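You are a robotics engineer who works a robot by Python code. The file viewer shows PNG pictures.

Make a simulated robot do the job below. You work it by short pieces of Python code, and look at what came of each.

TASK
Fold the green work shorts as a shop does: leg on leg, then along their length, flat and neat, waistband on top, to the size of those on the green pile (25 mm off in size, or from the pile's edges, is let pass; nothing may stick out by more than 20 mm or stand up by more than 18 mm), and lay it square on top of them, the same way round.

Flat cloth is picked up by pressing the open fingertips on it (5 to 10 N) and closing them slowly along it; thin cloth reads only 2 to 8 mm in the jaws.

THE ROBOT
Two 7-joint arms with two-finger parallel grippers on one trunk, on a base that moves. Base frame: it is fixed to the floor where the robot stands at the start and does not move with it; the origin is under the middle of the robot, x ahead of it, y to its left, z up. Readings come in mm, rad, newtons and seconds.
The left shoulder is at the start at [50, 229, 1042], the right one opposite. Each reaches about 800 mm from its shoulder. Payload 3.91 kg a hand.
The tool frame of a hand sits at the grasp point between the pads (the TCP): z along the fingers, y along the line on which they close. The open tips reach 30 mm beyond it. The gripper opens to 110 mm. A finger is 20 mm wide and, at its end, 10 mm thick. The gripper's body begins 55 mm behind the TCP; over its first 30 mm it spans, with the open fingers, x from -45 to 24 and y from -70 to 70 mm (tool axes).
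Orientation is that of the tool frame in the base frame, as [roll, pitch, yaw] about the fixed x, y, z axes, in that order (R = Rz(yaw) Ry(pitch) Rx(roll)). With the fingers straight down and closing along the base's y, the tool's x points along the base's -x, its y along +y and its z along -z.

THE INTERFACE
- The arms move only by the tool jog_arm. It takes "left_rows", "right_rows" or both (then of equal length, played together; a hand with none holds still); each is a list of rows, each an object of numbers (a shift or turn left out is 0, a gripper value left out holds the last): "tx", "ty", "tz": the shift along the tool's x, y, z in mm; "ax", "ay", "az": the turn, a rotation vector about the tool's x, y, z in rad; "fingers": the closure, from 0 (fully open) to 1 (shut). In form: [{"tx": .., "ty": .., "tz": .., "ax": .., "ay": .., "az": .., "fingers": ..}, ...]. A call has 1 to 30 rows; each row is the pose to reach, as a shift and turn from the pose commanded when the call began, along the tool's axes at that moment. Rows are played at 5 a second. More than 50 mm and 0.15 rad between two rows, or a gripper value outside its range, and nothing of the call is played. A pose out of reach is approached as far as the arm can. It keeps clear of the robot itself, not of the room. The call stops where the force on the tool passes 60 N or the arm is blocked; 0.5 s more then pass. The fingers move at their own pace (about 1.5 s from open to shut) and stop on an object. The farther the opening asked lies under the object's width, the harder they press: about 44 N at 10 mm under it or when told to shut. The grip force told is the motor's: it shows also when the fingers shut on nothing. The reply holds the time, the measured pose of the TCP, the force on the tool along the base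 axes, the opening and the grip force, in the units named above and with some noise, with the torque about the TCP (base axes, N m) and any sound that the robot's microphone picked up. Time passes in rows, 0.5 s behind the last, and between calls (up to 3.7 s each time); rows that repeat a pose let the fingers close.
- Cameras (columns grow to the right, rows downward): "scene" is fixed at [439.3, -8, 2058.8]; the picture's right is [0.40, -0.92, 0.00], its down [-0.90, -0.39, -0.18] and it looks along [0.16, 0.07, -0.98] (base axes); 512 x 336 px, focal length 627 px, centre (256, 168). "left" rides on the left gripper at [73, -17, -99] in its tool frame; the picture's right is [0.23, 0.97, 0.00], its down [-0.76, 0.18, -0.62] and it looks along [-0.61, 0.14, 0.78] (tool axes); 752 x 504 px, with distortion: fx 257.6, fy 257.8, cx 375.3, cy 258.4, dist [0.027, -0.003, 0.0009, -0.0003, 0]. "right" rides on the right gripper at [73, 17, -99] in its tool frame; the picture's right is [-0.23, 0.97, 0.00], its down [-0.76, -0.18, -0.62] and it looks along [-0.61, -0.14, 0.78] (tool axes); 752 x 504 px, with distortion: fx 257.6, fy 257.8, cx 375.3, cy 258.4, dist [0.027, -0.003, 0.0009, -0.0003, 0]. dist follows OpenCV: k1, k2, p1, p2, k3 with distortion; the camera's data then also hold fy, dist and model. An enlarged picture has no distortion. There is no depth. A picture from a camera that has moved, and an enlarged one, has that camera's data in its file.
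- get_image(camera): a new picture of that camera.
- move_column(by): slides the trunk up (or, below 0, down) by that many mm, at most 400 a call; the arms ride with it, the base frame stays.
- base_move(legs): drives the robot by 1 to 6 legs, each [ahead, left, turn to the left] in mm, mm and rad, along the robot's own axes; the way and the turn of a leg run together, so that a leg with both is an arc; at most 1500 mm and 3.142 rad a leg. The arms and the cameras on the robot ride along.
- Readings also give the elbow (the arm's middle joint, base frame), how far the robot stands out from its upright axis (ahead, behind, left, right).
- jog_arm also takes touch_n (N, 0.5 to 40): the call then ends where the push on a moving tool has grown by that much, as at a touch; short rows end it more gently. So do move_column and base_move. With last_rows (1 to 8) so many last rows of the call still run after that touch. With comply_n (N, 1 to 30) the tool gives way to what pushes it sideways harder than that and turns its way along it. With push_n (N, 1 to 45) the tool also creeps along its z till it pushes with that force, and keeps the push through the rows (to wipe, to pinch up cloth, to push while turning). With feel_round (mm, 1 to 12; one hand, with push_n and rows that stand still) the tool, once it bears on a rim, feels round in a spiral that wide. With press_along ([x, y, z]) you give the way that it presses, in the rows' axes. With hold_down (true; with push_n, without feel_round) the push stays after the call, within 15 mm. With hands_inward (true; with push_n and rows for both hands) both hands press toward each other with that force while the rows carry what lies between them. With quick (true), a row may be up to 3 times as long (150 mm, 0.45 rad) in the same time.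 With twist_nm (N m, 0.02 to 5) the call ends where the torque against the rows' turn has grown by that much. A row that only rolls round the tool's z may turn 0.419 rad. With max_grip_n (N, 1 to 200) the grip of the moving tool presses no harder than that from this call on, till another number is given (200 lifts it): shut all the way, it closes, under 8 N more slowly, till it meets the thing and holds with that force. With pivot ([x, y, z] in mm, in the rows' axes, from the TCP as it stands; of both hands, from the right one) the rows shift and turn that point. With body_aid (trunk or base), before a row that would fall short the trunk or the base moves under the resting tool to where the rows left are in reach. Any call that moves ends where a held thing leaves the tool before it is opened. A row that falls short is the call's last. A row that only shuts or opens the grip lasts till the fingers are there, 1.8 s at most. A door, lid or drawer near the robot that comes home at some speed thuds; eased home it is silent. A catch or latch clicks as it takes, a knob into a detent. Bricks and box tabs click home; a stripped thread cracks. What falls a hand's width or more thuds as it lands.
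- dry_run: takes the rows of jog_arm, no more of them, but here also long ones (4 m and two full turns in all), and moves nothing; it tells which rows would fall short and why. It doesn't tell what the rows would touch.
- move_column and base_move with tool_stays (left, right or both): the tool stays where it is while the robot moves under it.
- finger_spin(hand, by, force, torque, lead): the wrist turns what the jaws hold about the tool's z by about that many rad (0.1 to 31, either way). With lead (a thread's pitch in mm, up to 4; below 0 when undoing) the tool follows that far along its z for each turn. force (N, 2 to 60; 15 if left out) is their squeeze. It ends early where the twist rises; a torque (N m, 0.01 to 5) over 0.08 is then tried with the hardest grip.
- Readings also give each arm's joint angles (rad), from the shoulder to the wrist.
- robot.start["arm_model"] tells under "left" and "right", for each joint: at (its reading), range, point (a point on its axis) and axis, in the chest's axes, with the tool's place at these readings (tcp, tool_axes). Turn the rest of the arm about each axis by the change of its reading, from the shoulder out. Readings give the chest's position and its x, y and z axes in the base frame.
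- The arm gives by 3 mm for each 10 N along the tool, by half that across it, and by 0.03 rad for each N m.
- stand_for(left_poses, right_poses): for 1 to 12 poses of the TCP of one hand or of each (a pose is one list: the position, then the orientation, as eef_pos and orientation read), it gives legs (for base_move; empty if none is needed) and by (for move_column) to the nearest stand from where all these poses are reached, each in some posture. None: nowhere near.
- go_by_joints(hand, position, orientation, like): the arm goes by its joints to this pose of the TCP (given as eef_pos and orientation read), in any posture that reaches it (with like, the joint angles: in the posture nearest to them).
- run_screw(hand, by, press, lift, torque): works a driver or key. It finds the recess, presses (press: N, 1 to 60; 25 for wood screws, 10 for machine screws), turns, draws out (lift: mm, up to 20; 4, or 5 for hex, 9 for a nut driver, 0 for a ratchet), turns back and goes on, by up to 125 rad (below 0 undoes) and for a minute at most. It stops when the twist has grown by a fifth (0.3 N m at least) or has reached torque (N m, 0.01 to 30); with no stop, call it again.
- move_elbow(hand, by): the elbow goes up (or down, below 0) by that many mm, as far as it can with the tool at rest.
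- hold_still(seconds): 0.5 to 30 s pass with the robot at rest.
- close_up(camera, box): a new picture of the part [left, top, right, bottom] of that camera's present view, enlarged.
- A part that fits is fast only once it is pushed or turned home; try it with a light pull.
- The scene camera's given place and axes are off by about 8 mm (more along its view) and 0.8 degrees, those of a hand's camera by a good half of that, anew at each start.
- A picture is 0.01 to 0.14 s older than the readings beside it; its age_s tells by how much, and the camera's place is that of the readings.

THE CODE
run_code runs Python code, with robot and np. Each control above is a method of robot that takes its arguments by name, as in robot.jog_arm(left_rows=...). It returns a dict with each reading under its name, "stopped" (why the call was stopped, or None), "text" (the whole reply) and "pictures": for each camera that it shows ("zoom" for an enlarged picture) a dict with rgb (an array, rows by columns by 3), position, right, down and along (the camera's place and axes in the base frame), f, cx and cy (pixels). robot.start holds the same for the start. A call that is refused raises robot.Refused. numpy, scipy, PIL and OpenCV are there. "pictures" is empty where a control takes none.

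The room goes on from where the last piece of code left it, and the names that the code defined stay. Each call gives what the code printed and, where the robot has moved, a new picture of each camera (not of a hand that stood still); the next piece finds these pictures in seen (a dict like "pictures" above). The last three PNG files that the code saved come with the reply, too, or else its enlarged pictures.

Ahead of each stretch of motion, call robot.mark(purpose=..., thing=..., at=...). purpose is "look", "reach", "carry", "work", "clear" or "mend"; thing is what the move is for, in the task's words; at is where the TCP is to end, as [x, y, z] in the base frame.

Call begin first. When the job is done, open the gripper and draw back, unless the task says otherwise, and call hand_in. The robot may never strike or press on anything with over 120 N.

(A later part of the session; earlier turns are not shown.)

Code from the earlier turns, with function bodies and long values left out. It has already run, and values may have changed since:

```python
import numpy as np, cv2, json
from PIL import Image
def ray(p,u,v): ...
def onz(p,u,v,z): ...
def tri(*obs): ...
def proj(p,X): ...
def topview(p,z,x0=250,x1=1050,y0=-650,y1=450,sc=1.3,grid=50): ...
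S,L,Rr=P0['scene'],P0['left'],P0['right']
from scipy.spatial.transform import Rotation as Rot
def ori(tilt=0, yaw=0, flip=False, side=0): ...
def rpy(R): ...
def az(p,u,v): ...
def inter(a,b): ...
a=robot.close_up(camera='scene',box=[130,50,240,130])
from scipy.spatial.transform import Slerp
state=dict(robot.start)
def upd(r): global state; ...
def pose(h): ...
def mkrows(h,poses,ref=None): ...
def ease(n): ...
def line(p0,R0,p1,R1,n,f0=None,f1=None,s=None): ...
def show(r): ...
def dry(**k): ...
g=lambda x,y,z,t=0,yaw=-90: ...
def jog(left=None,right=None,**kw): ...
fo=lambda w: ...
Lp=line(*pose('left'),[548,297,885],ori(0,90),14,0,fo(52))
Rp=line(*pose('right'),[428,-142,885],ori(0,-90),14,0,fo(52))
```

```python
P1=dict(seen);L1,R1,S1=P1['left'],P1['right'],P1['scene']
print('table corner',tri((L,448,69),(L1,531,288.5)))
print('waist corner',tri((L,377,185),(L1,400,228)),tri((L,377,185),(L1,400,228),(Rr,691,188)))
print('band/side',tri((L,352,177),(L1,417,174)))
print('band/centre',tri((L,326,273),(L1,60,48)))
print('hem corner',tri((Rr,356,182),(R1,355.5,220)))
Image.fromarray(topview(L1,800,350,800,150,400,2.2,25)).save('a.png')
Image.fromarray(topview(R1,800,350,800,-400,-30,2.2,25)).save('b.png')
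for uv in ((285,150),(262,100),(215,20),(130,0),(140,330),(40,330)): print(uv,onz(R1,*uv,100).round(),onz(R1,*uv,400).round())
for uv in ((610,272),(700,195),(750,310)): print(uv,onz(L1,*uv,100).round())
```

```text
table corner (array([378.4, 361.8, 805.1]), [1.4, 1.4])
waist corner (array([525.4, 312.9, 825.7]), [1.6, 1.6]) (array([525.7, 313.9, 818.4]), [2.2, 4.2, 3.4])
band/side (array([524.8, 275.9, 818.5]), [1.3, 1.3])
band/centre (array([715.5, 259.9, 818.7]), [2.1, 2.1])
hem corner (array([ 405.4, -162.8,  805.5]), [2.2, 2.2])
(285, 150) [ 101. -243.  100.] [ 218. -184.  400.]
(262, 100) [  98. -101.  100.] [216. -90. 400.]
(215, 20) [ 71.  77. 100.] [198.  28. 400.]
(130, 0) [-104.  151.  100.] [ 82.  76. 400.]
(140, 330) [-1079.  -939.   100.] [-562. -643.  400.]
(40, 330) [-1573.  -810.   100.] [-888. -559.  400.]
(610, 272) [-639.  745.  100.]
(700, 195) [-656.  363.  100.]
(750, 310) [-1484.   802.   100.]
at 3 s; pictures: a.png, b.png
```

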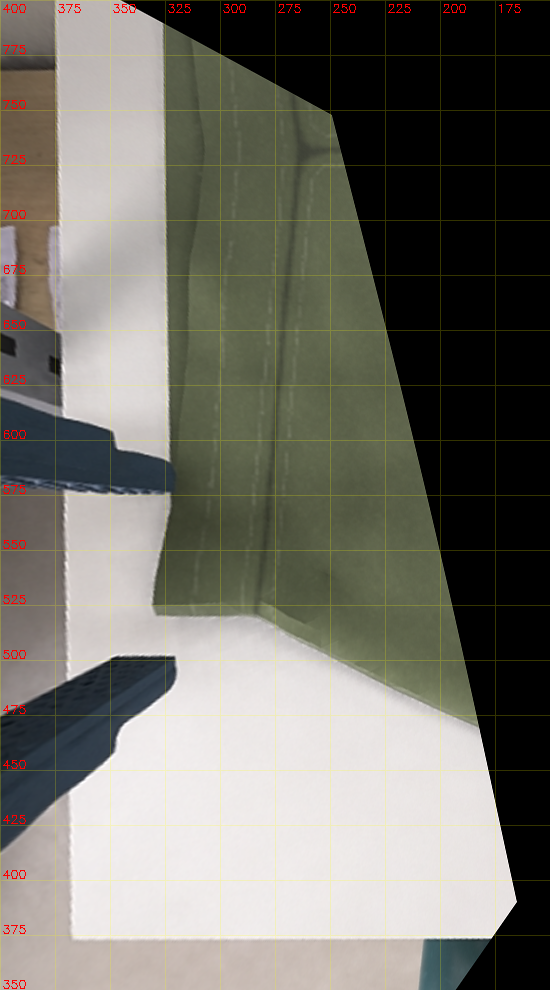

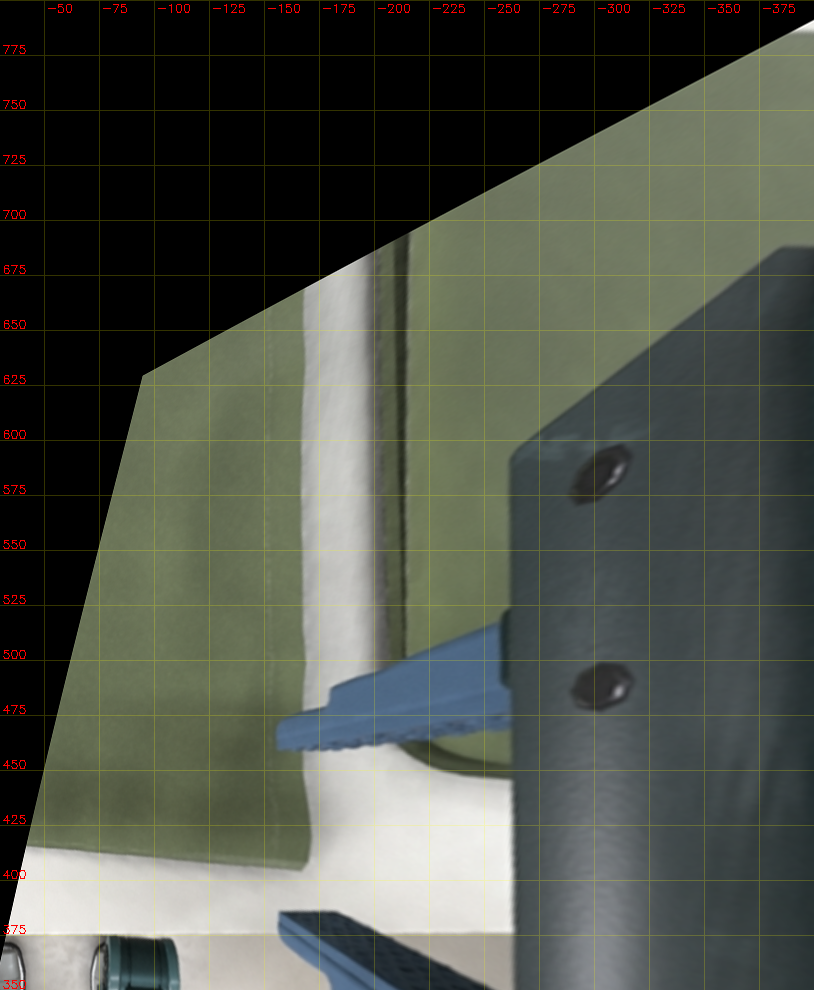

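```python
robot.mark(purpose='reach',thing='green work shorts (near leg: waist and hem corners)',at=[541,294,835])
RL,RR=ori(0,90),ori(0,-90)
zs=[872,860,852,847,843,839,835,832,829,826]
r=jog([([541,294,z],RL,None) for z in zs],[([424,-142,z],RR,None) for z in zs],touch_n=4)
print(r['text'])
```

```text
stopped: stopped in row 9 (left hand): the force on the tool changed by as much as was asked; the commanded pose now lies on the row's line, as far along as the tool got
left [541.8, 294.1, 838.1] [-3.14, 0.002, -1.571] F [-0.3, 0.4, 2.0] w 51.7 0.1 elbow [282.9, 421.9, 1112.9] q [1.909, 0.724, -2.178, 1.379, -1.239, 1.26, -1.044]
right [423.6, -141.4, 835.6] [3.14, -0.002, 1.569] F [0.0, 0.1, 0.4] w 51.7 0.0 elbow [297.0, -381.1, 1155.0] q [2.04, 0.565, -2.211, 1.915, -1.293, 1.105, -0.414]
base [4.7, -0.6, 0.0] chest [-0.2, -0.2, 1043.2] t 6.5
clock: 6.5
left_eef_pos: [541.8, 294.1, 838.1]
left_orientation: [-3.14, 0.002, -1.571]
left_force: [-0.3, 0.4, 2.0]
left_torque: [-0.03, -0.06, 0.0]
left_gripper_width: 51.7
left_gripper_force: 0.1
left_joint angles: [1.909, 0.724, -2.178, 1.379, -1.239, 1.26, -1.044]
left_elbow: [282.9, 421.9, 1112.9]
right_eef_pos: [423.6, -141.4, 835.6]
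right_orientation: [3.14, -0.002, 1.569]
right_force: [0.0, 0.1, 0.4]
right_torque: [0.02, -0.05, 0.01]
right_gripper_width: 51.7
right_gripper_force: 0.0
right_joint angles: [2.04, 0.565, -2.211, 1.915, -1.293, 1.105, -0.414]
right_elbow: [297.0, -381.1, 1155.0]
left joints allow a turn about the tool's z of: [1.92, -4.014]
right joints allow a turn about the tool's z of: [3.491, -2.618]
trunk travel left (down, up): [-263.0, 240.0]
robot x, y, heading: [4.7, -0.6, 0.0]
stands out: [600.0, 300.0, 490.0, 450.0]
chest position: [-0.2, -0.2, 1043.2]
chest axes: [[1.0, 0.0, 0.0003], [0.0, 1.0, 0.0001], [-0.0003, -0.0001, 1.0]]
stopped in row 9 (left hand): the force on the tool changed by as much as was asked; the commanded pose now lies on the row's line, as far along as the tool got
at 7 s; pictures: scene, right, left
```

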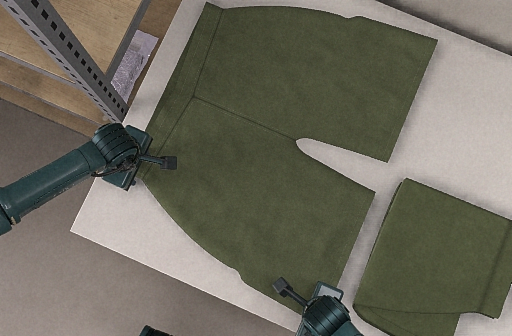

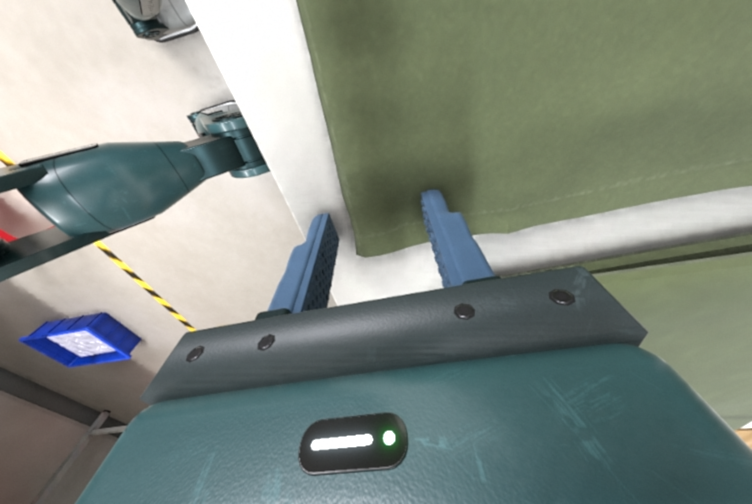

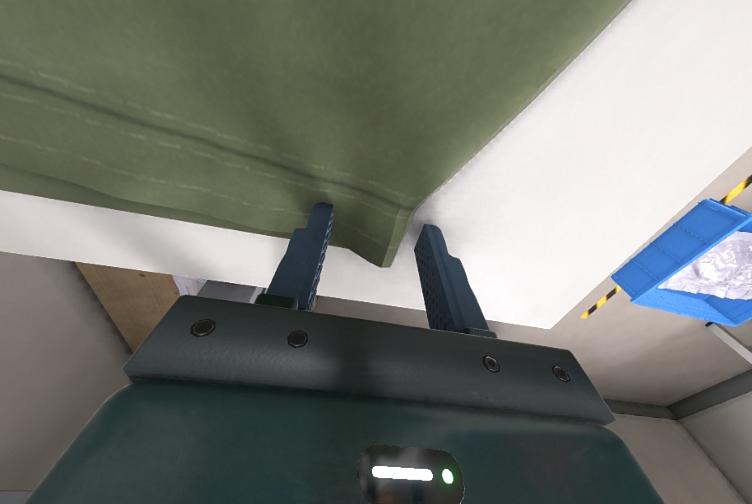

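```python
robot.mark(purpose='work',thing='green work shorts (pinch the near leg)',at=[541,294,836])
ws=[52]*6+list(np.linspace(48,0,13))+[0,0]
rows=[{'fingers':round(float(fo(w)),4)} for w in ws]
r=upd(robot.jog_arm(left_rows=rows,right_rows=rows,push_n=7));show(r);print(r['text'].split('\n')[-1])
```

```text
stopped: None
left [541.8, 294.1, 839.0] [-3.133, -0.005, -1.574] F [-0.3, -0.4, 6.7] w 7.7 38.0 elbow [281.8, 423.1, 1111.9] q [1.904, 0.73, -2.168, 1.382, -1.244, 1.258, -1.049]
right [423.4, -140.8, 834.5] [3.138, -0.003, 1.576] F [-0.9, 0.9, 8.3] w 2.6 14.7 elbow [297.0, -381.9, 1152.9] q [2.03, 0.567, -2.204, 1.913, -1.302, 1.107, -0.415]
base [4.7, -0.6, 0.0] chest [-0.8, -0.1, 1043.4] t 17.5
chest axes: [[1.0, 0.0, 0.0013], [0.0, 1.0, 0.0001], [-0.0013, -0.0001, 1.0]]
at 18 s; pictures: scene, right, left
```

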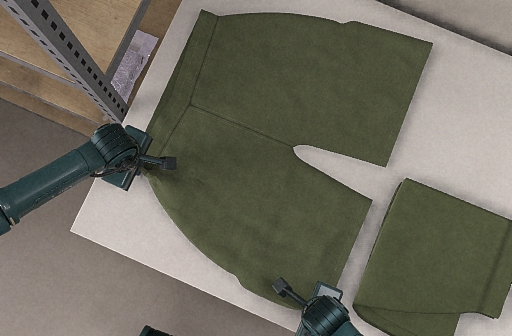

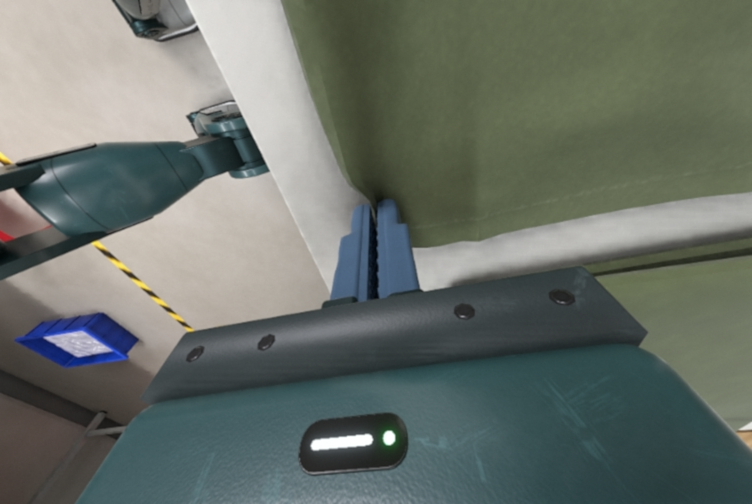

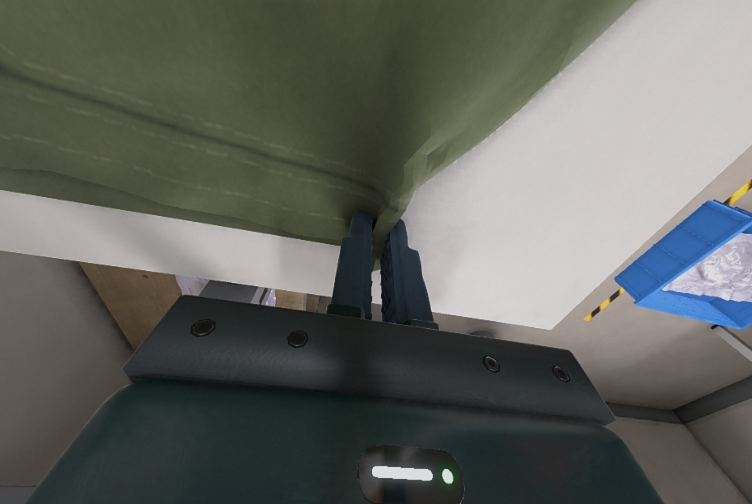

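```python
a=robot.close_up(camera='left',box=[300,160,460,290]);b=robot.close_up(camera='right',box=[300,160,460,290])
Image.fromarray(np.vstack([a['pictures']['zoom']['rgb'],b['pictures']['zoom']['rgb']])).save('a.png')
def sview(z=808,**k):
    p=robot.close_up(camera='scene',box=[0,0,512,336])['pictures']['zoom']
    return p
Image.fromarray(topview(seen['scene'],808,300,1100,-520,420,1.3)).save('b.png')
```

```text
at 18 s; pictures: a.png, b.png
```

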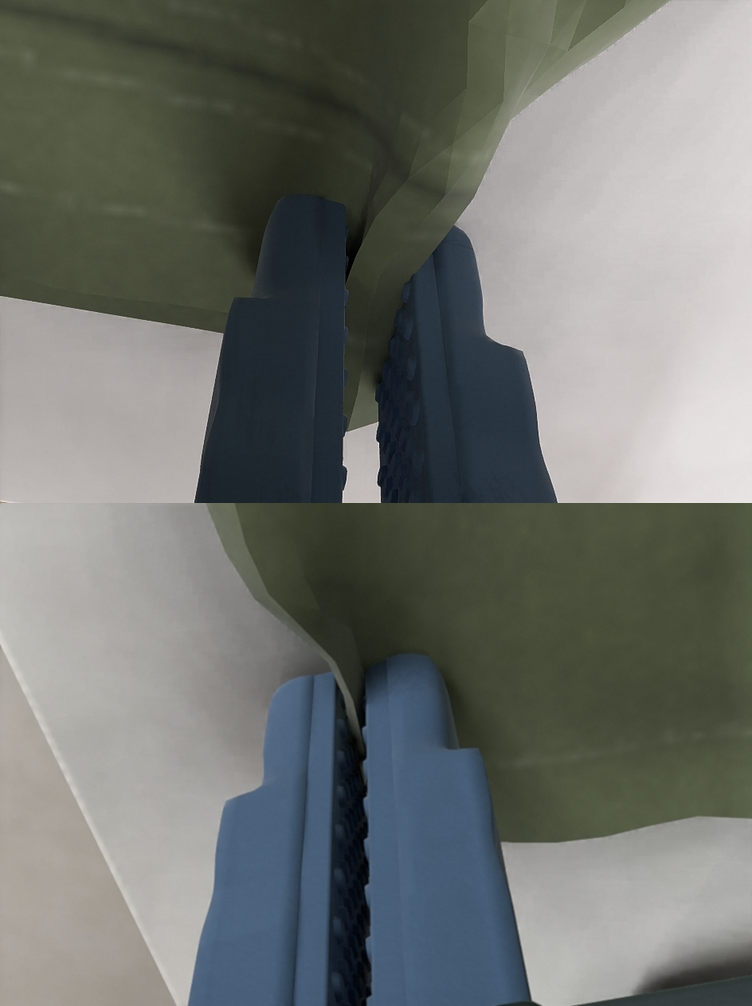

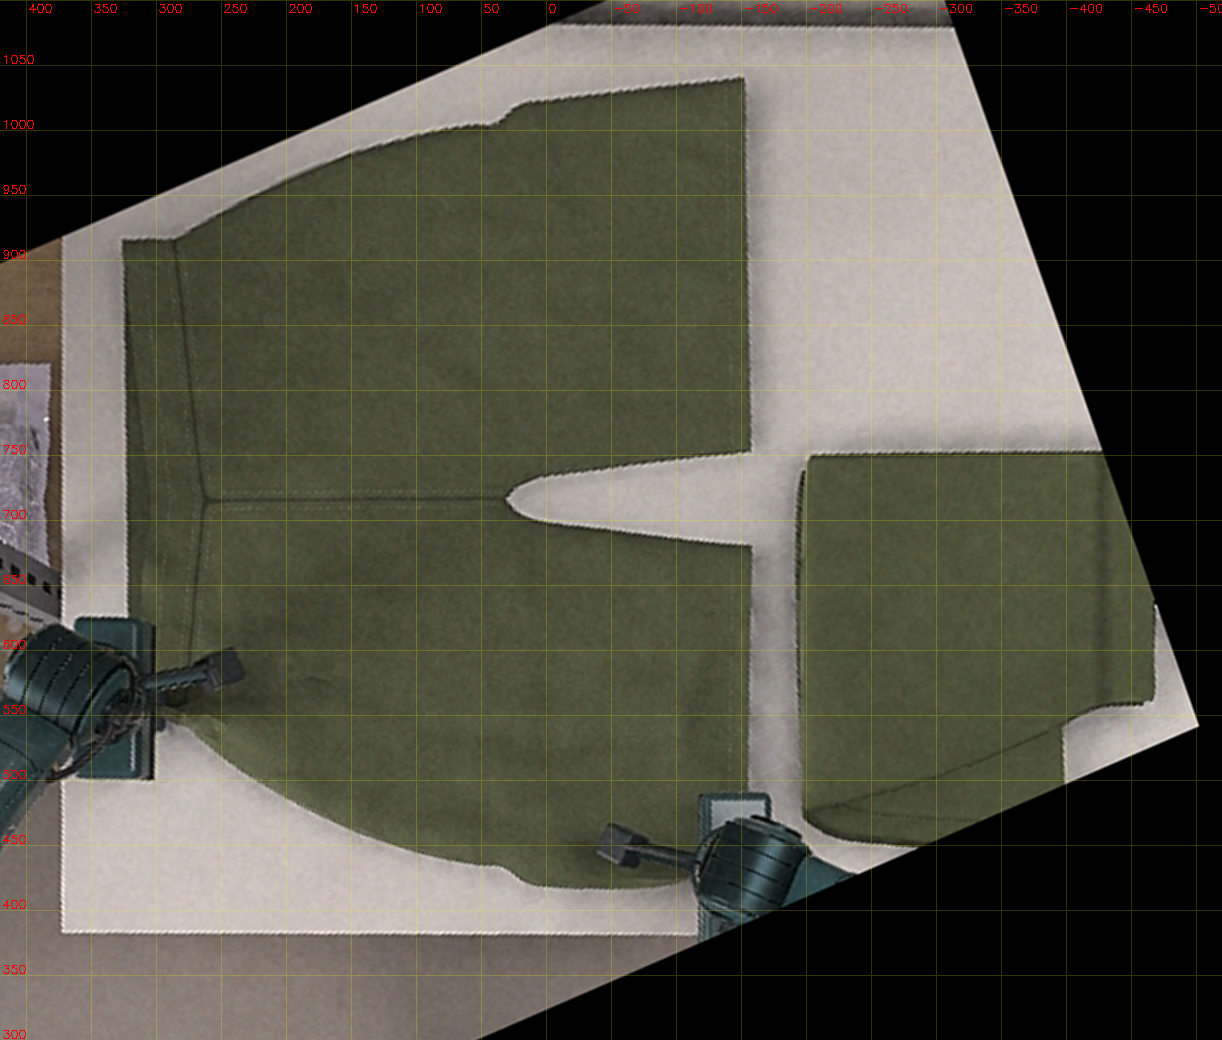

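```python
robot.mark(purpose='work',thing='green work shorts (draw them near, leg on leg)',at=[232,-141,985])
n=18;s=ease(n);Lp=[];Rp=[]
for t in s:
    k=np.sin(min(1,t)*np.pi/2)**.9;d=259*t
    Lp.append(([541.5-d+20*k*k,294,839+68*k],RL,1.));Rp.append(([423.5-d+68*k*k,-141,835+150*k],RR,1.))
print(dry(left=Lp,right=Rp))
r=jog(Lp,Rp)
```

```text
every row is in reach
stopped: None
left [302.8, 293.6, 903.7] [3.137, 0.002, -1.567] F [0.2, -0.2, -0.8] w 6.6 33.6 elbow [116.9, 529.0, 1087.0] q [2.288, 1.365, -2.128, 2.37, -1.365, 1.581, -0.6]
right [234.1, -140.7, 982.1] [-3.138, 0.009, 1.566] F [0.5, 0.9, -0.4] w 2.6 14.6 elbow [191.9, -431.0, 1231.0] q [2.522, 0.768, -1.913, 2.457, -0.859, 1.339, -0.089]
base [4.7, -0.6, 0.0] chest [0.1, 0.1, 1042.9] t 21.6
at 22 s; pictures: scene, right, left
```

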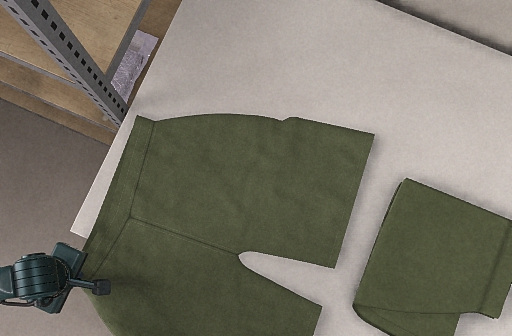

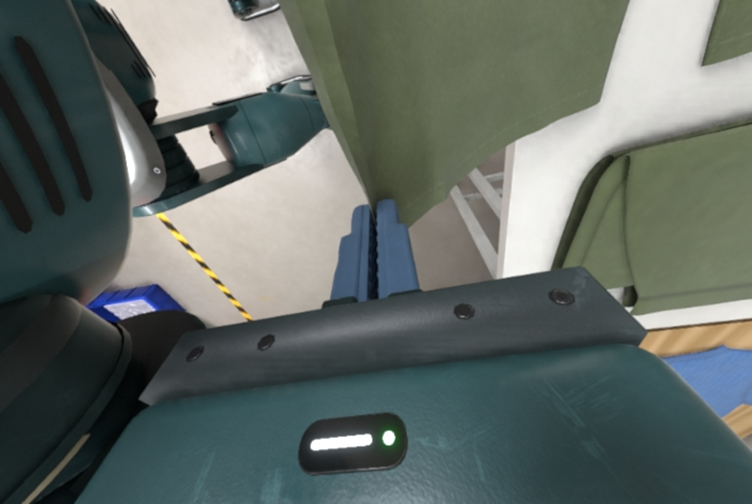

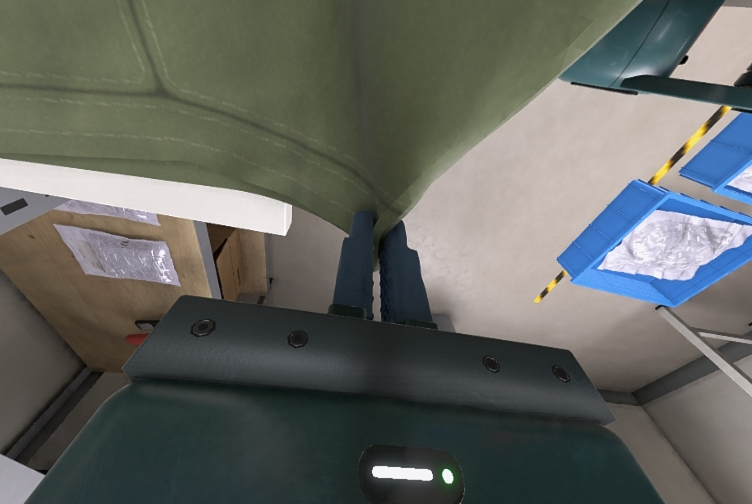

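```python
P2=dict(seen)
Image.fromarray(topview(seen['scene'],808,250,850,-520,420,1.5)).save('b.png')
R2=P2['right']
for uv in ((130,240),(131,170),(100,80),(163,170),(150,130)): print(uv,[onz(R2,*uv,z).round() for z in (1000,900,800)])
```

```text
(130, 240) [array([ 150., -100., 1000.]), array([  24., -141.,  900.]), array([-103., -183.,  800.])]
(131, 170) [array([ 172.,  -78., 1000.]), array([ 72., -92., 900.]), array([ -28., -107.,  800.])]
(100, 80) [array([ 183.,  -57., 1000.]), array([ 97., -46., 900.]), array([ 11., -35., 800.])]
(163, 170) [array([ 181.,  -80., 1000.]), array([ 93., -97., 900.]), array([   5., -114.,  800.])]
(150, 130) [array([ 186.,  -69., 1000.]), array([104., -74., 900.]), array([ 22., -78., 800.])]
at 22 s; pictures: b.png
```

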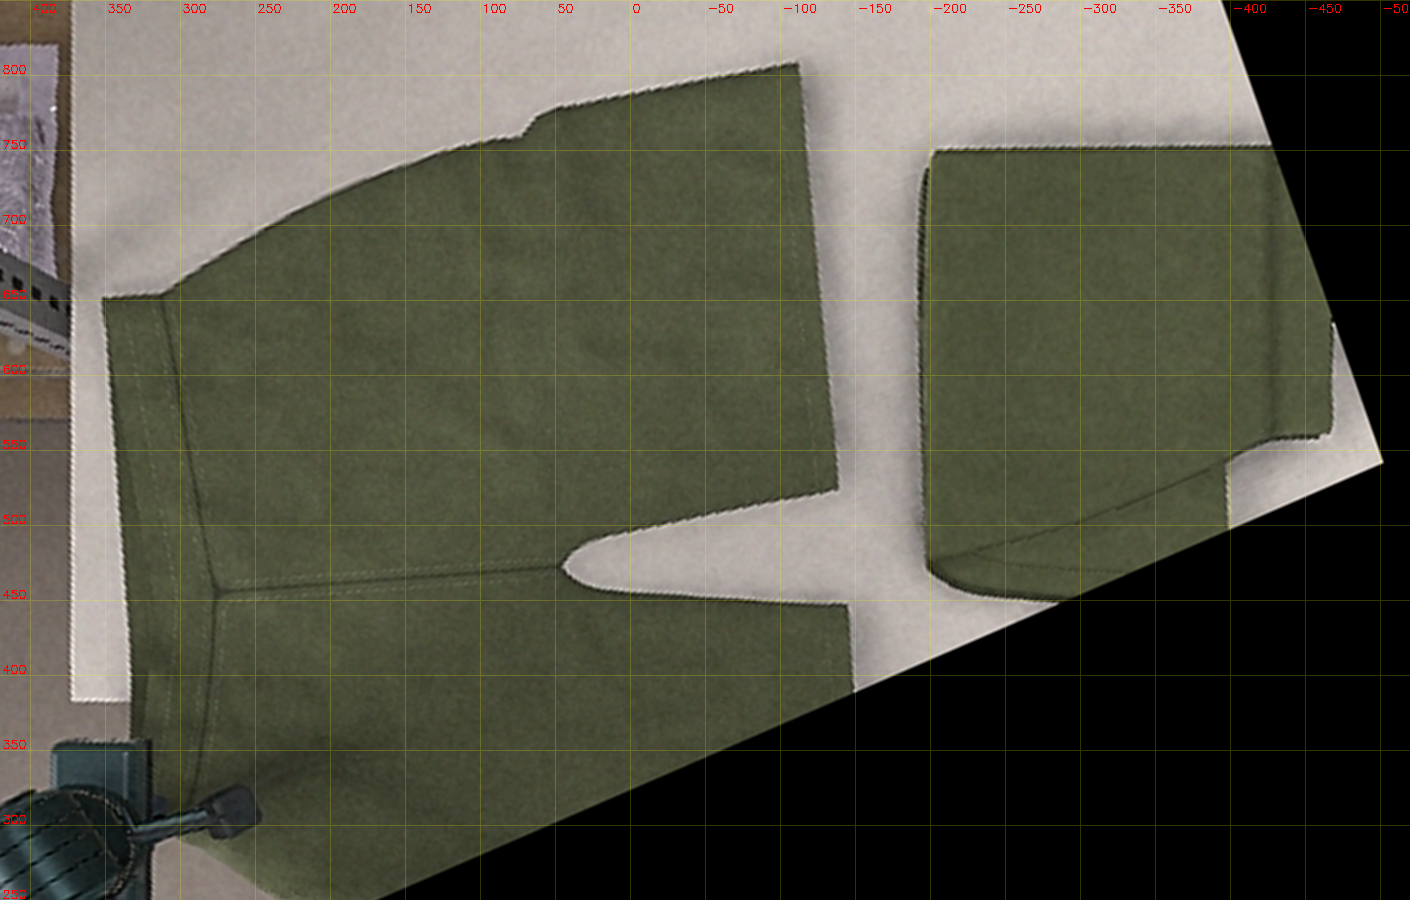

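```python
def crop(p,box,sc):
    im=Image.fromarray(p['rgb']).crop(box);return im.resize((im.width*sc,im.height*sc),Image.BICUBIC)
crop(L,(380,180,480,340),6).save('a.png');crop(L1,(170,220,310,320),6).save('b.png');crop(S,(0,0,150,140),6).save('c.png')
```

```text
at 22 s; pictures: a.png, b.png, c.png
```

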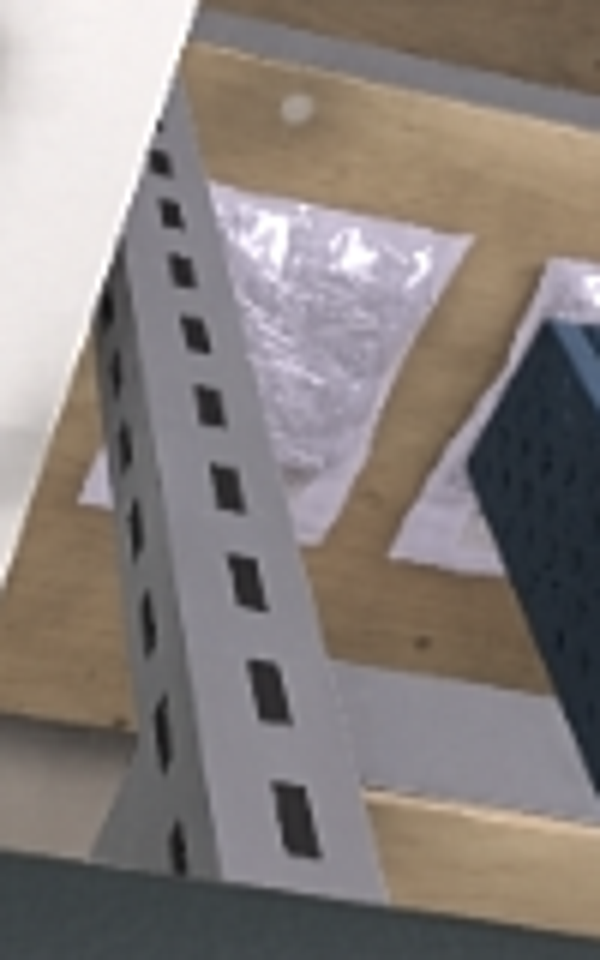

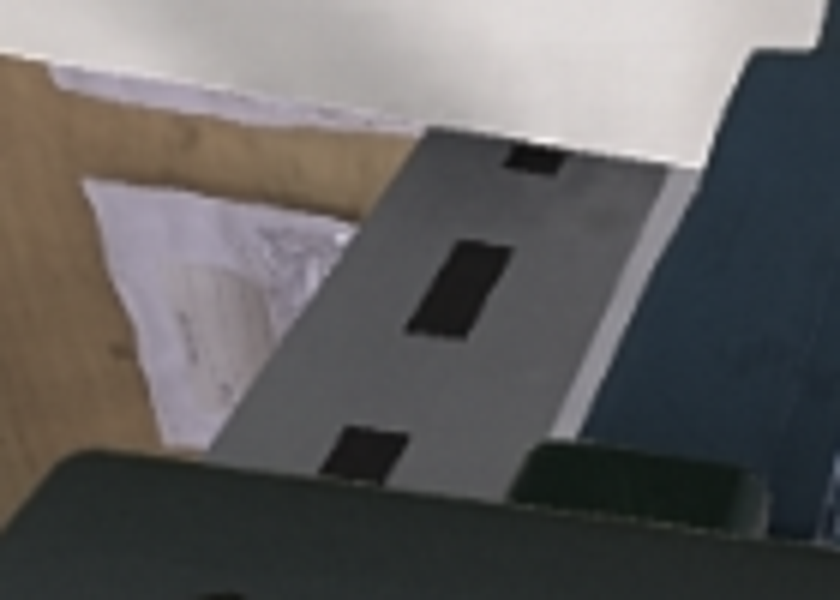

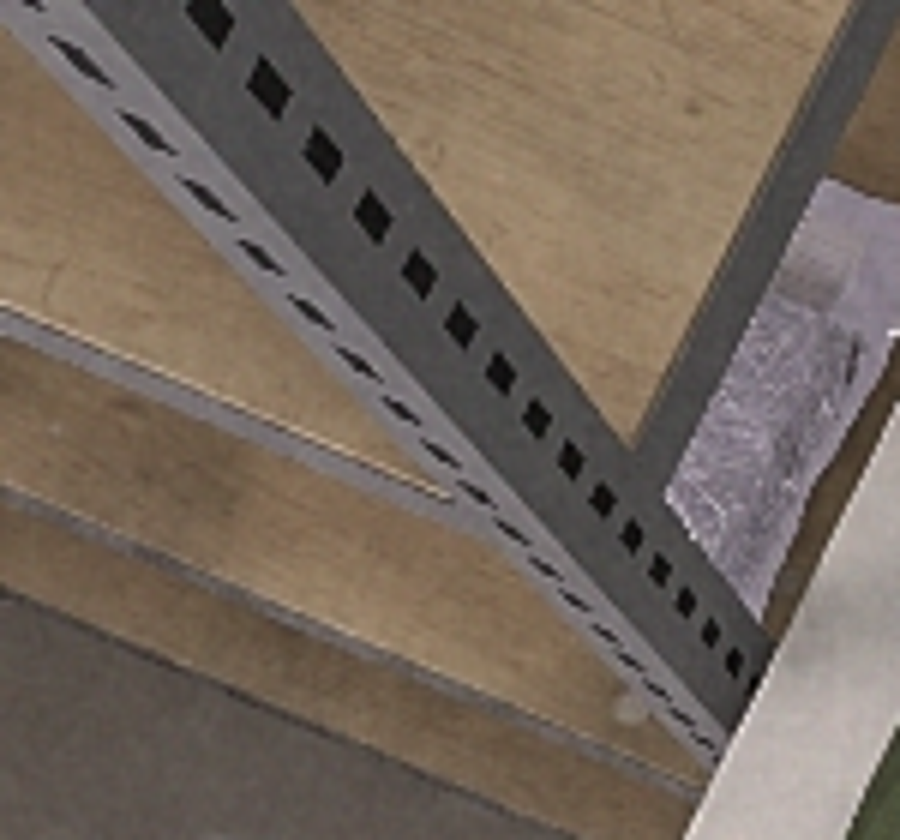

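```python
print('near corner',inter(az(L,380+215/6,180+860/6),az(L1,170+560/6,220+410/6)),inter(az(L,380+215/6,180+860/6),az(S,400/6,360/6)))
print('far corner',inter(az(L,380+135/6,180+700/6),az(L1,170+260/6,220+380/6)))
```

```text
near corner [617. 383.] [628. 388.]
far corner [652. 383.]
at 22 s; pictures: none, as the robot has not moved
```

```python
from scipy.interpolate import CubicSpline,PchipInterpolator
robot.mark(purpose='work',thing='green work shorts (fold leg on leg)',at=[528,-141,1083])
u=np.array([0,.22,.45,.72,1.])
Lk=np.array([[303,294,904],[306,294,915],[345,294,953],[420,294,988],[494,294,983]],float)
Rk=np.array([[234,-141,983],[234,-141,1040],[300,-141,1068],[412,-141,1094],[528,-141,1083]],float)
fl,fr=PchipInterpolator(u,Lk),PchipInterpolator(u,Rk)
s=ease(20)
Lp=[(fl(t),ori(-6*t*t,90),1.) for t in s];Rp=[(fr(t),ori(-6*t*t,-90),1.) for t in s]
print(dry(left=Lp,right=Rp))
r=jog(Lp,Rp)
Image.fromarray(topview(robot.get_image(camera='scene')['pictures']['scene'],808,250,850,-520,420,1.5)).save('b.png')
```

```text
every row is in reach
stopped: None
left [493.3, 293.1, 983.0] [3.039, 0.0, -1.572] F [0.0, -0.4, -0.4] w 6.6 34.2 elbow [249.9, 437.0, 1157.9] q [2.131, 0.794, -2.019, 1.442, -1.133, 1.681, -1.005]
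right [526.9, -140.5, 1083.6] [-3.04, -0.002, 1.576] F [-0.2, 0.6, -0.5] w 2.6 14.6 elbow [300.9, -302.9, 1209.0] q [2.18, 0.3, -1.946, 1.002, -0.93, 1.827, -0.92]
base [4.7, -0.6, 0.0] chest [-0.2, 0.1, 1042.7] t 26.2
at 26 s; pictures: scene, right, left, b.png
```

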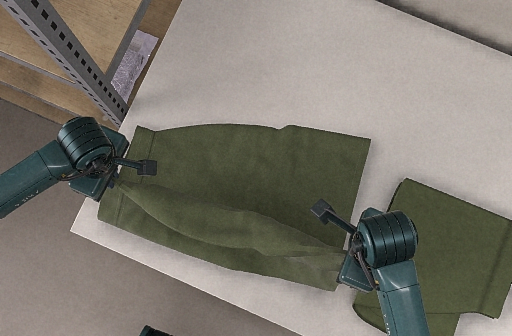

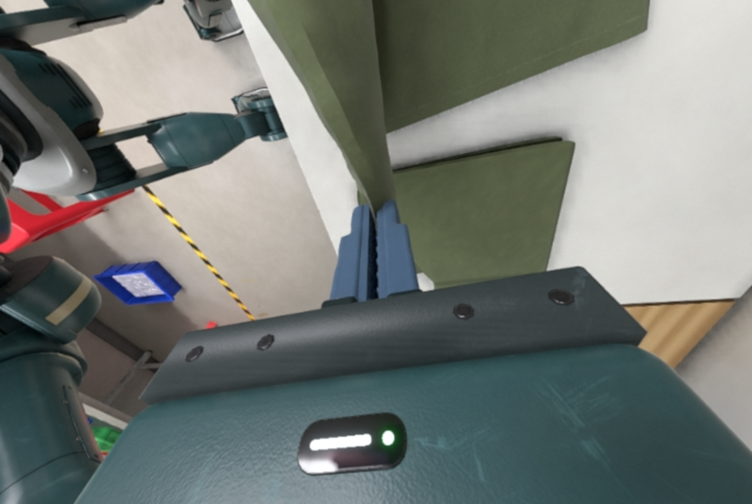

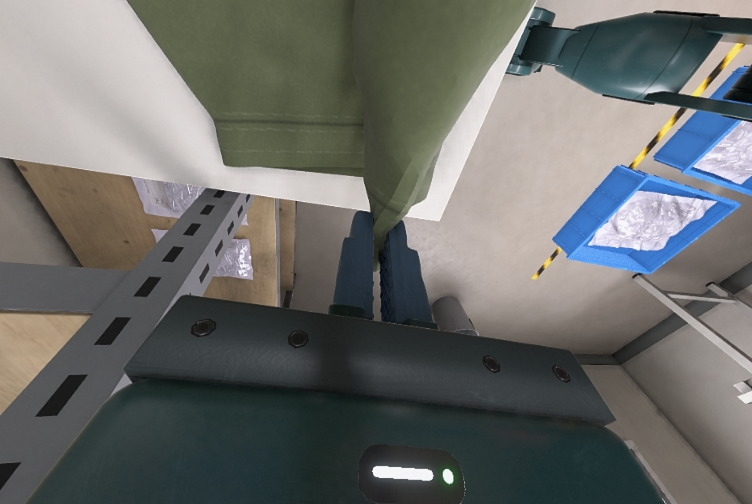

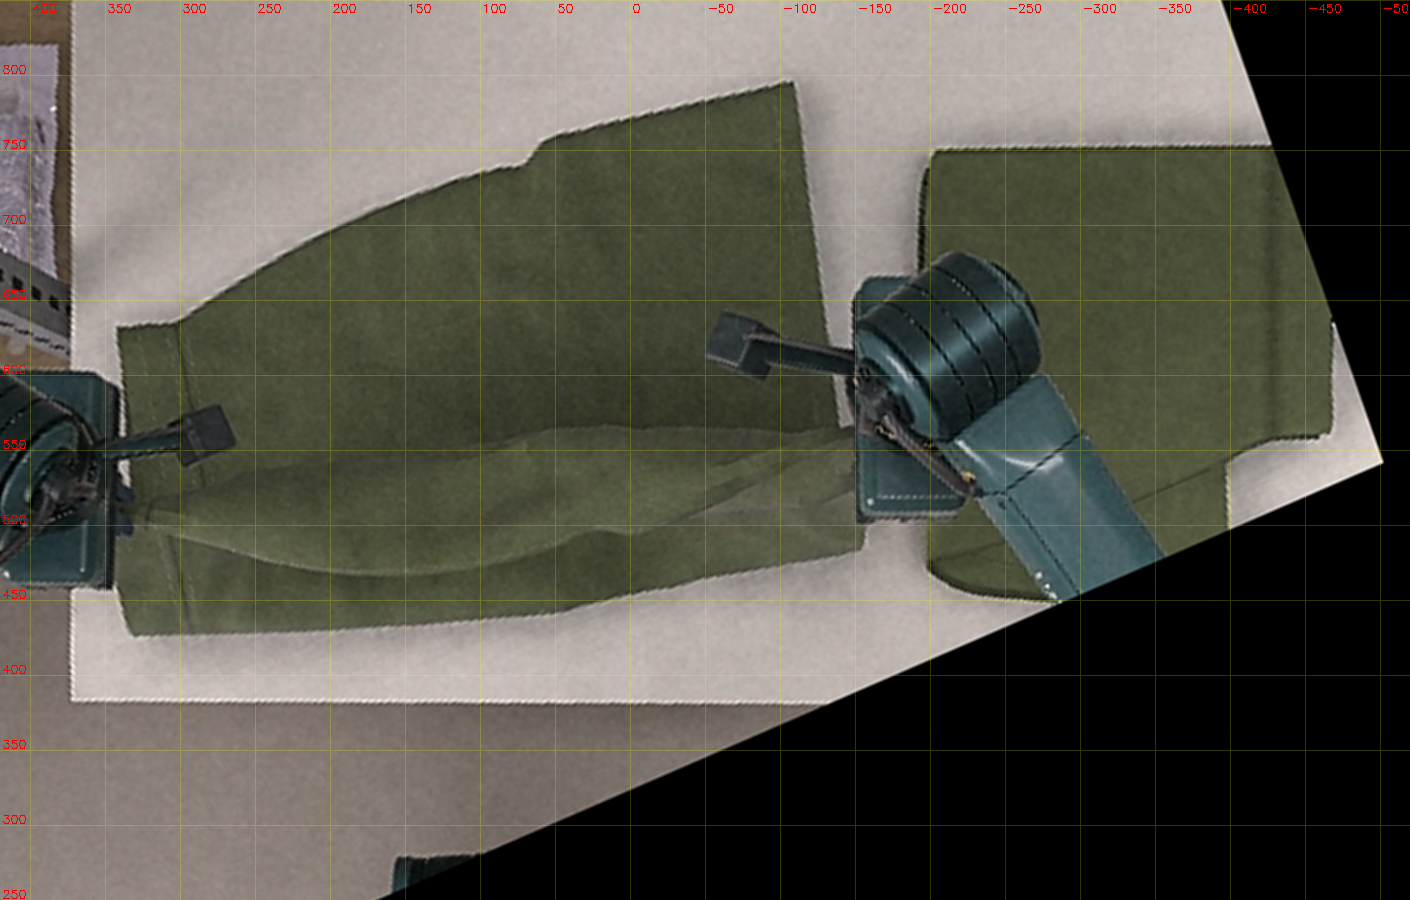

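```python
P3=dict(seen)
print('waist corner',onz(P3['left'],223,165,808).round(),'band',onz(P3['left'],214,118,808).round(),'waist edge',onz(P3['left'],360,175,808).round())
print('hem corner',onz(P3['right'],648,31,808).round(),'hem',onz(P3['right'],390,132,808).round())
print('table edge',onz(P3['left'],440,220,805).round(),onz(P3['left'],10,159,805).round())
print('pile corner',tri((P3['right'],575,142),(S,407,178.5)),tri((P3['right'],575,142),(L,33,240)))
robot.mark(purpose='work',thing='green work shorts (step up to fold leg on leg)',at=[527,-141,1083])
r=upd(robot.base_move(legs=[[205,-30,0]],tool_stays='both'));show(r)
```

```text
waist corner [621. 340. 808.] band [622. 298. 808.] waist edge [486. 324. 808.]
hem corner [ 783. -114.  808.] hem [ 517. -151.  808.]
table edge [374. 363. 805.] [796. 372. 805.]
pile corner (array([ 747. , -209.4,  805.4]), [3.4, 3.4]) (array([ 736.4, -199. ,  832.8]), [5.9, 5.9])
stopped: None
left [485.0, 293.1, 982.8] [3.039, 0.0, -1.576] F [0.1, -0.3, -0.3] w 6.6 33.8 elbow [301.1, 501.0, 1094.1] q [2.431, 1.388, -2.002, 2.234, -1.112, 1.874, -0.693]
right [516.8, -141.3, 1083.4] [-3.033, -0.005, 1.572] F [-0.1, 0.6, -0.5] w 2.6 14.8 elbow [413.9, -416.2, 1250.0] q [2.473, 0.59, -1.857, 1.89, -0.7, 1.634, -0.372]
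base [196.7, -28.5, -0.001] chest [195.0, -29.4, 1043.4] t 31.0
at 31 s; pictures: scene, right, left
```

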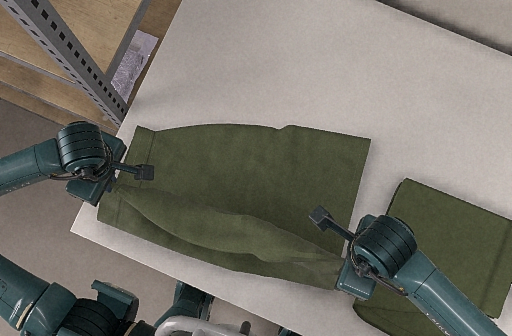

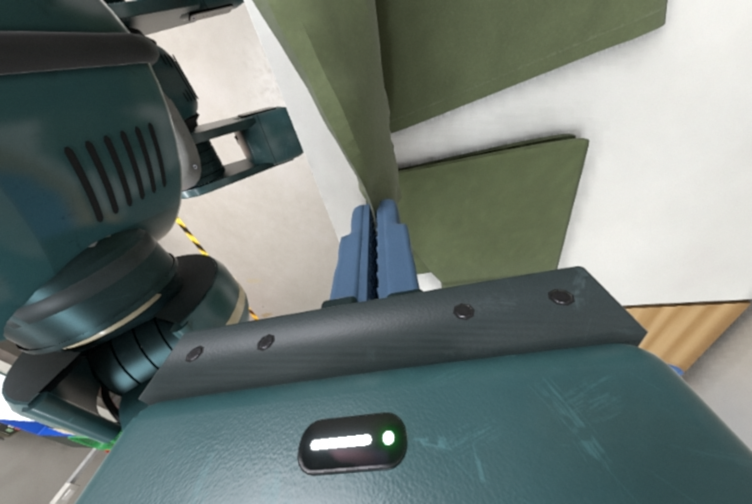

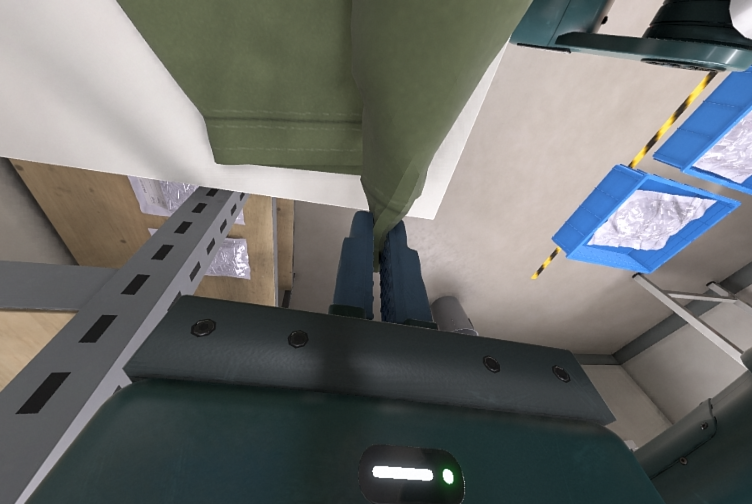

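```python
robot.mark(purpose='work',thing='green work shorts (fold leg on leg)',at=[753,-100,853])
u=np.array([0,.35,.7,1.])
pl,Rl0=pose('left');pr,Rr0=pose('right')
Lk=np.array([pl,[534,302,954],[573,311,905],[592,315,853]],float)
Rk=np.array([pr,[617,-124,1027],[708,-108,942],[753,-100,853]],float)
fl,fr=CubicSpline(u,Lk),CubicSpline(u,Rk)
s=ease(18)
sl=Slerp([0,1],Rot.from_matrix([Rl0,ori(-14,95,side=7)]));sr=Slerp([0,1],Rot.from_matrix([Rr0,ori(-18,-84)]))
Lp=[(fl(t),sl(min(t,1)).as_matrix(),1.) for t in s];Rp=[(fr(t),sr(min(t,1)).as_matrix(),1.) for t in s]
d=dry(left=Lp,right=Rp);print(d)
print('left wrist',Lp[-1][0]-190*Lp[-1][1][:,2])
if d.startswith('every'):
    r=jog(Lp,Rp)
    Image.fromarray(topview(robot.get_image(camera='scene')['pictures']['scene'],808,250,850,-520,420,1.5)).save('b.png')
```

```text
every row is in reach
left wrist [ 637.96516016  292.53263242 1035.98202492]
stopped: None
left [591.2, 315.2, 853.4] [2.913, 0.141, -1.49] F [0.1, 0.0, 0.3] w 6.8 34.3 elbow [398.0, 463.0, 1106.0] q [2.033, 1.068, -2.182, 1.838, -1.349, 1.588, -0.794]
right [752.9, -100.2, 853.3] [-2.833, -0.035, 1.674] F [0.0, 0.5, 0.4] w 2.6 14.4 elbow [552.9, -249.1, 1076.9] q [1.71, 0.023, -2.042, 0.681, -0.942, 1.658, -1.105]
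base [196.7, -28.5, -0.001] chest [194.9, -29.5, 1043.0] t 35.2
at 35 s; pictures: scene, right, left, b.png
```

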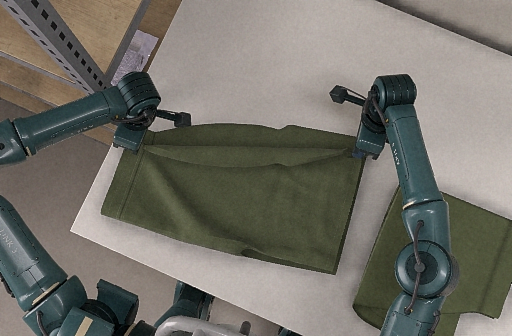

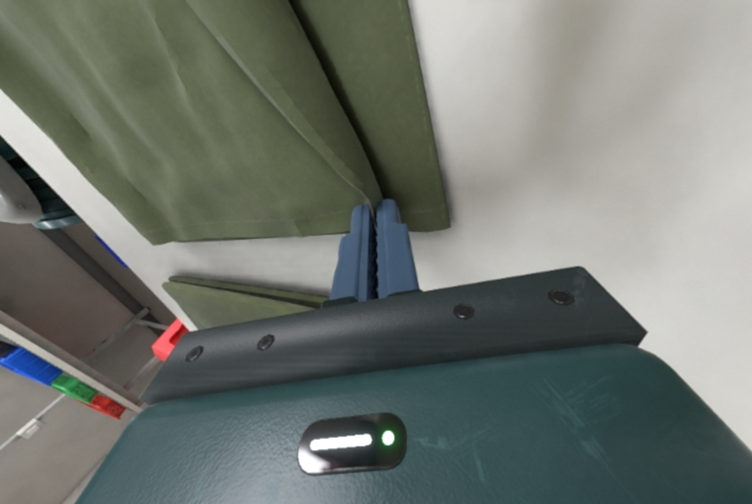

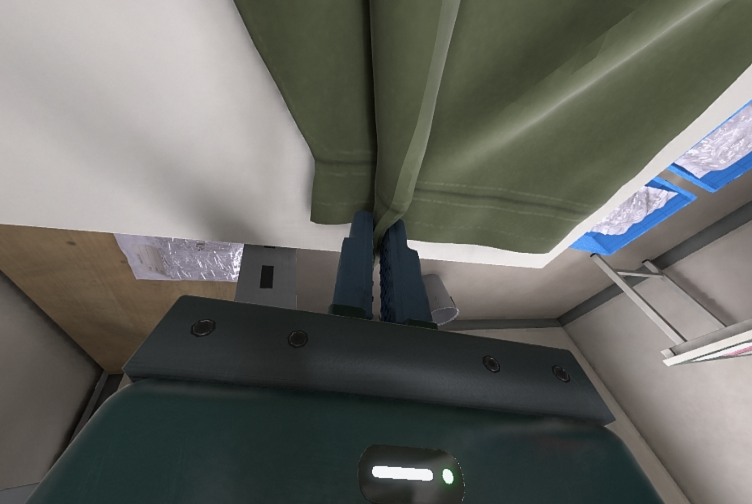

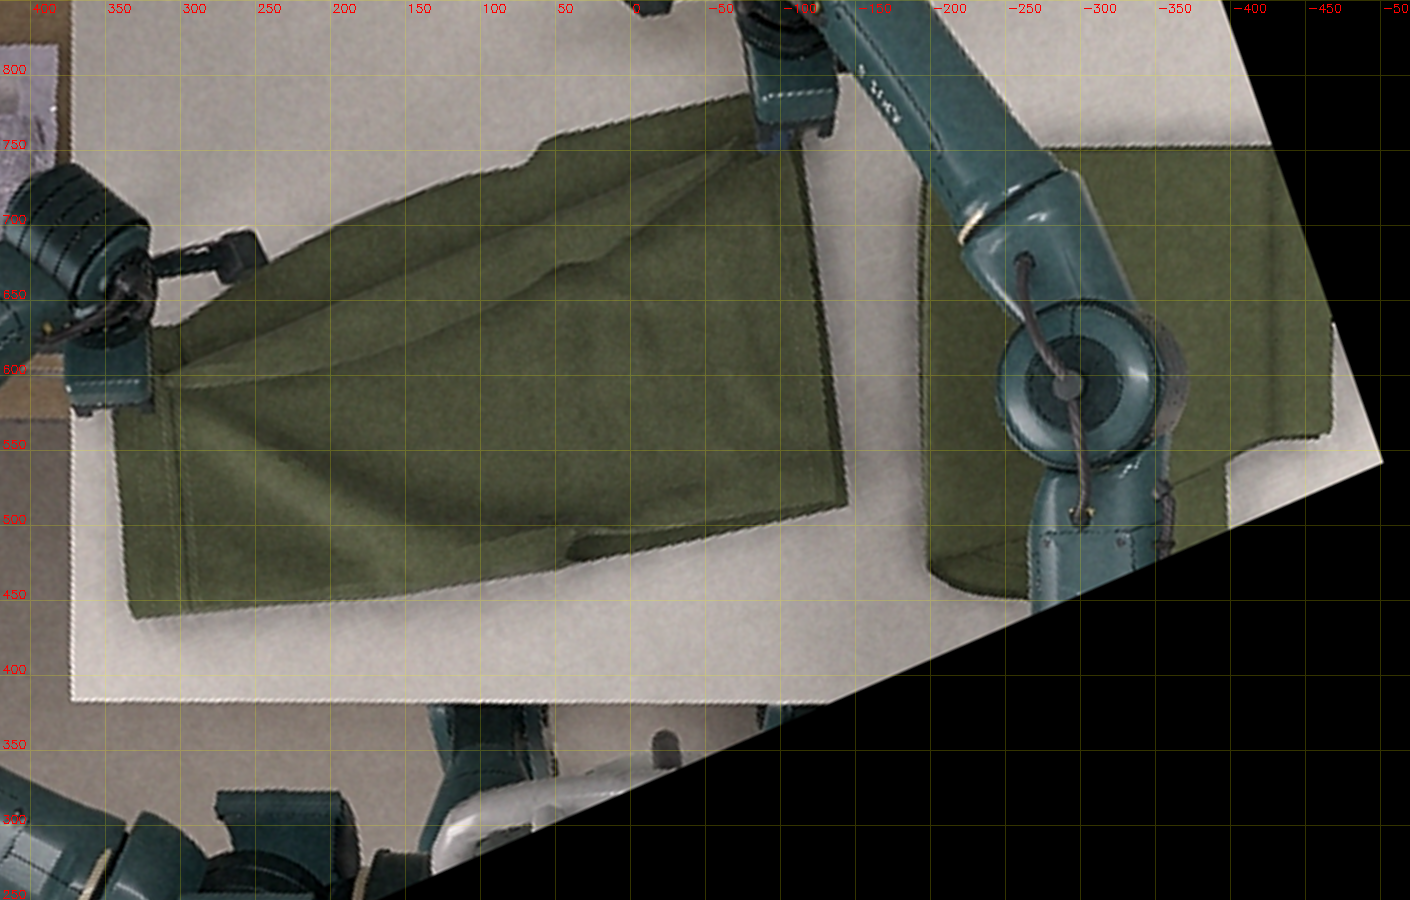

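```python
robot.mark(purpose='work',thing='green work shorts (leg on leg: match the edges)',at=[755,-108,852])
pl,Rl0=pose('left');pr,Rr0=pose('right')
Rl1=ori(-14,95,side=3)
Lp=line(pl,Rl0,[593,311,853],Rl1,3,1,1);Rp=line(pr,Rr0,[755,-108,852],Rr0,3,1,1)
r=jog(Lp,Rp)
robot.mark(purpose='clear',thing='green work shorts',at=[745,-108,940])
pl,Rl0=pose('left');pr,Rr0=pose('right')
ws=[15,30,45,60,70,75,75,75,75,75,75];dz=[0,0,1,3,6,12,24,42,62,78,88]
Lp=[(pl+[-.15*z*(z>10),-.25*z*(z>10),z],Rl0,fo(w)) for w,z in zip(ws,dz)]
Rp=[(pr+[-.1*z*(z>10),0,z],Rr0,fo(w)) for w,z in zip(ws,dz)]
print(dry(left=Lp,right=Rp))
r=jog(Lp,Rp)
Image.fromarray(topview(robot.get_image(camera='scene')['pictures']['scene'],808,250,850,-520,420,1.5)).save('b.png')
```

```text
stopped: None
left [593.4, 311.0, 852.6] [2.901, 0.075, -1.484] F [0.0, 0.3, 0.2] w 6.8 34.7 elbow [396.2, 465.0, 1102.0] q [2.018, 1.08, -2.161, 1.817, -1.306, 1.567, -0.829]
right [755.5, -107.8, 852.4] [-2.834, -0.035, 1.672] F [-0.4, 1.1, 0.3] w 2.6 14.4 elbow [553.2, -252.0, 1076.1] q [1.709, 0.035, -2.044, 0.675, -0.948, 1.658, -1.121]
base [196.7, -28.5, -0.001] chest [195.0, -29.4, 1043.0] t 36.2
every row is in reach
stopped: None
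left [580.4, 288.7, 940.4] [2.903, 0.075, -1.483] F [0.2, 0.5, 0.3] w 75.5 0.0 elbow [388.1, 461.1, 1131.2] q [2.189, 1.063, -2.084, 1.857, -1.162, 1.749, -0.75]
right [747.2, -107.5, 940.0] [-2.834, -0.035, 1.672] F [-0.1, 0.3, 0.1] w 75.2 0.1 elbow [545.0, -258.8, 1122.1] q [1.852, 0.056, -1.984, 0.71, -0.915, 1.794, -1.077]
base [196.7, -28.5, -0.001] chest [195.0, -29.5, 1043.4] t 39.4
at 39 s; pictures: scene, right, left, b.png
```

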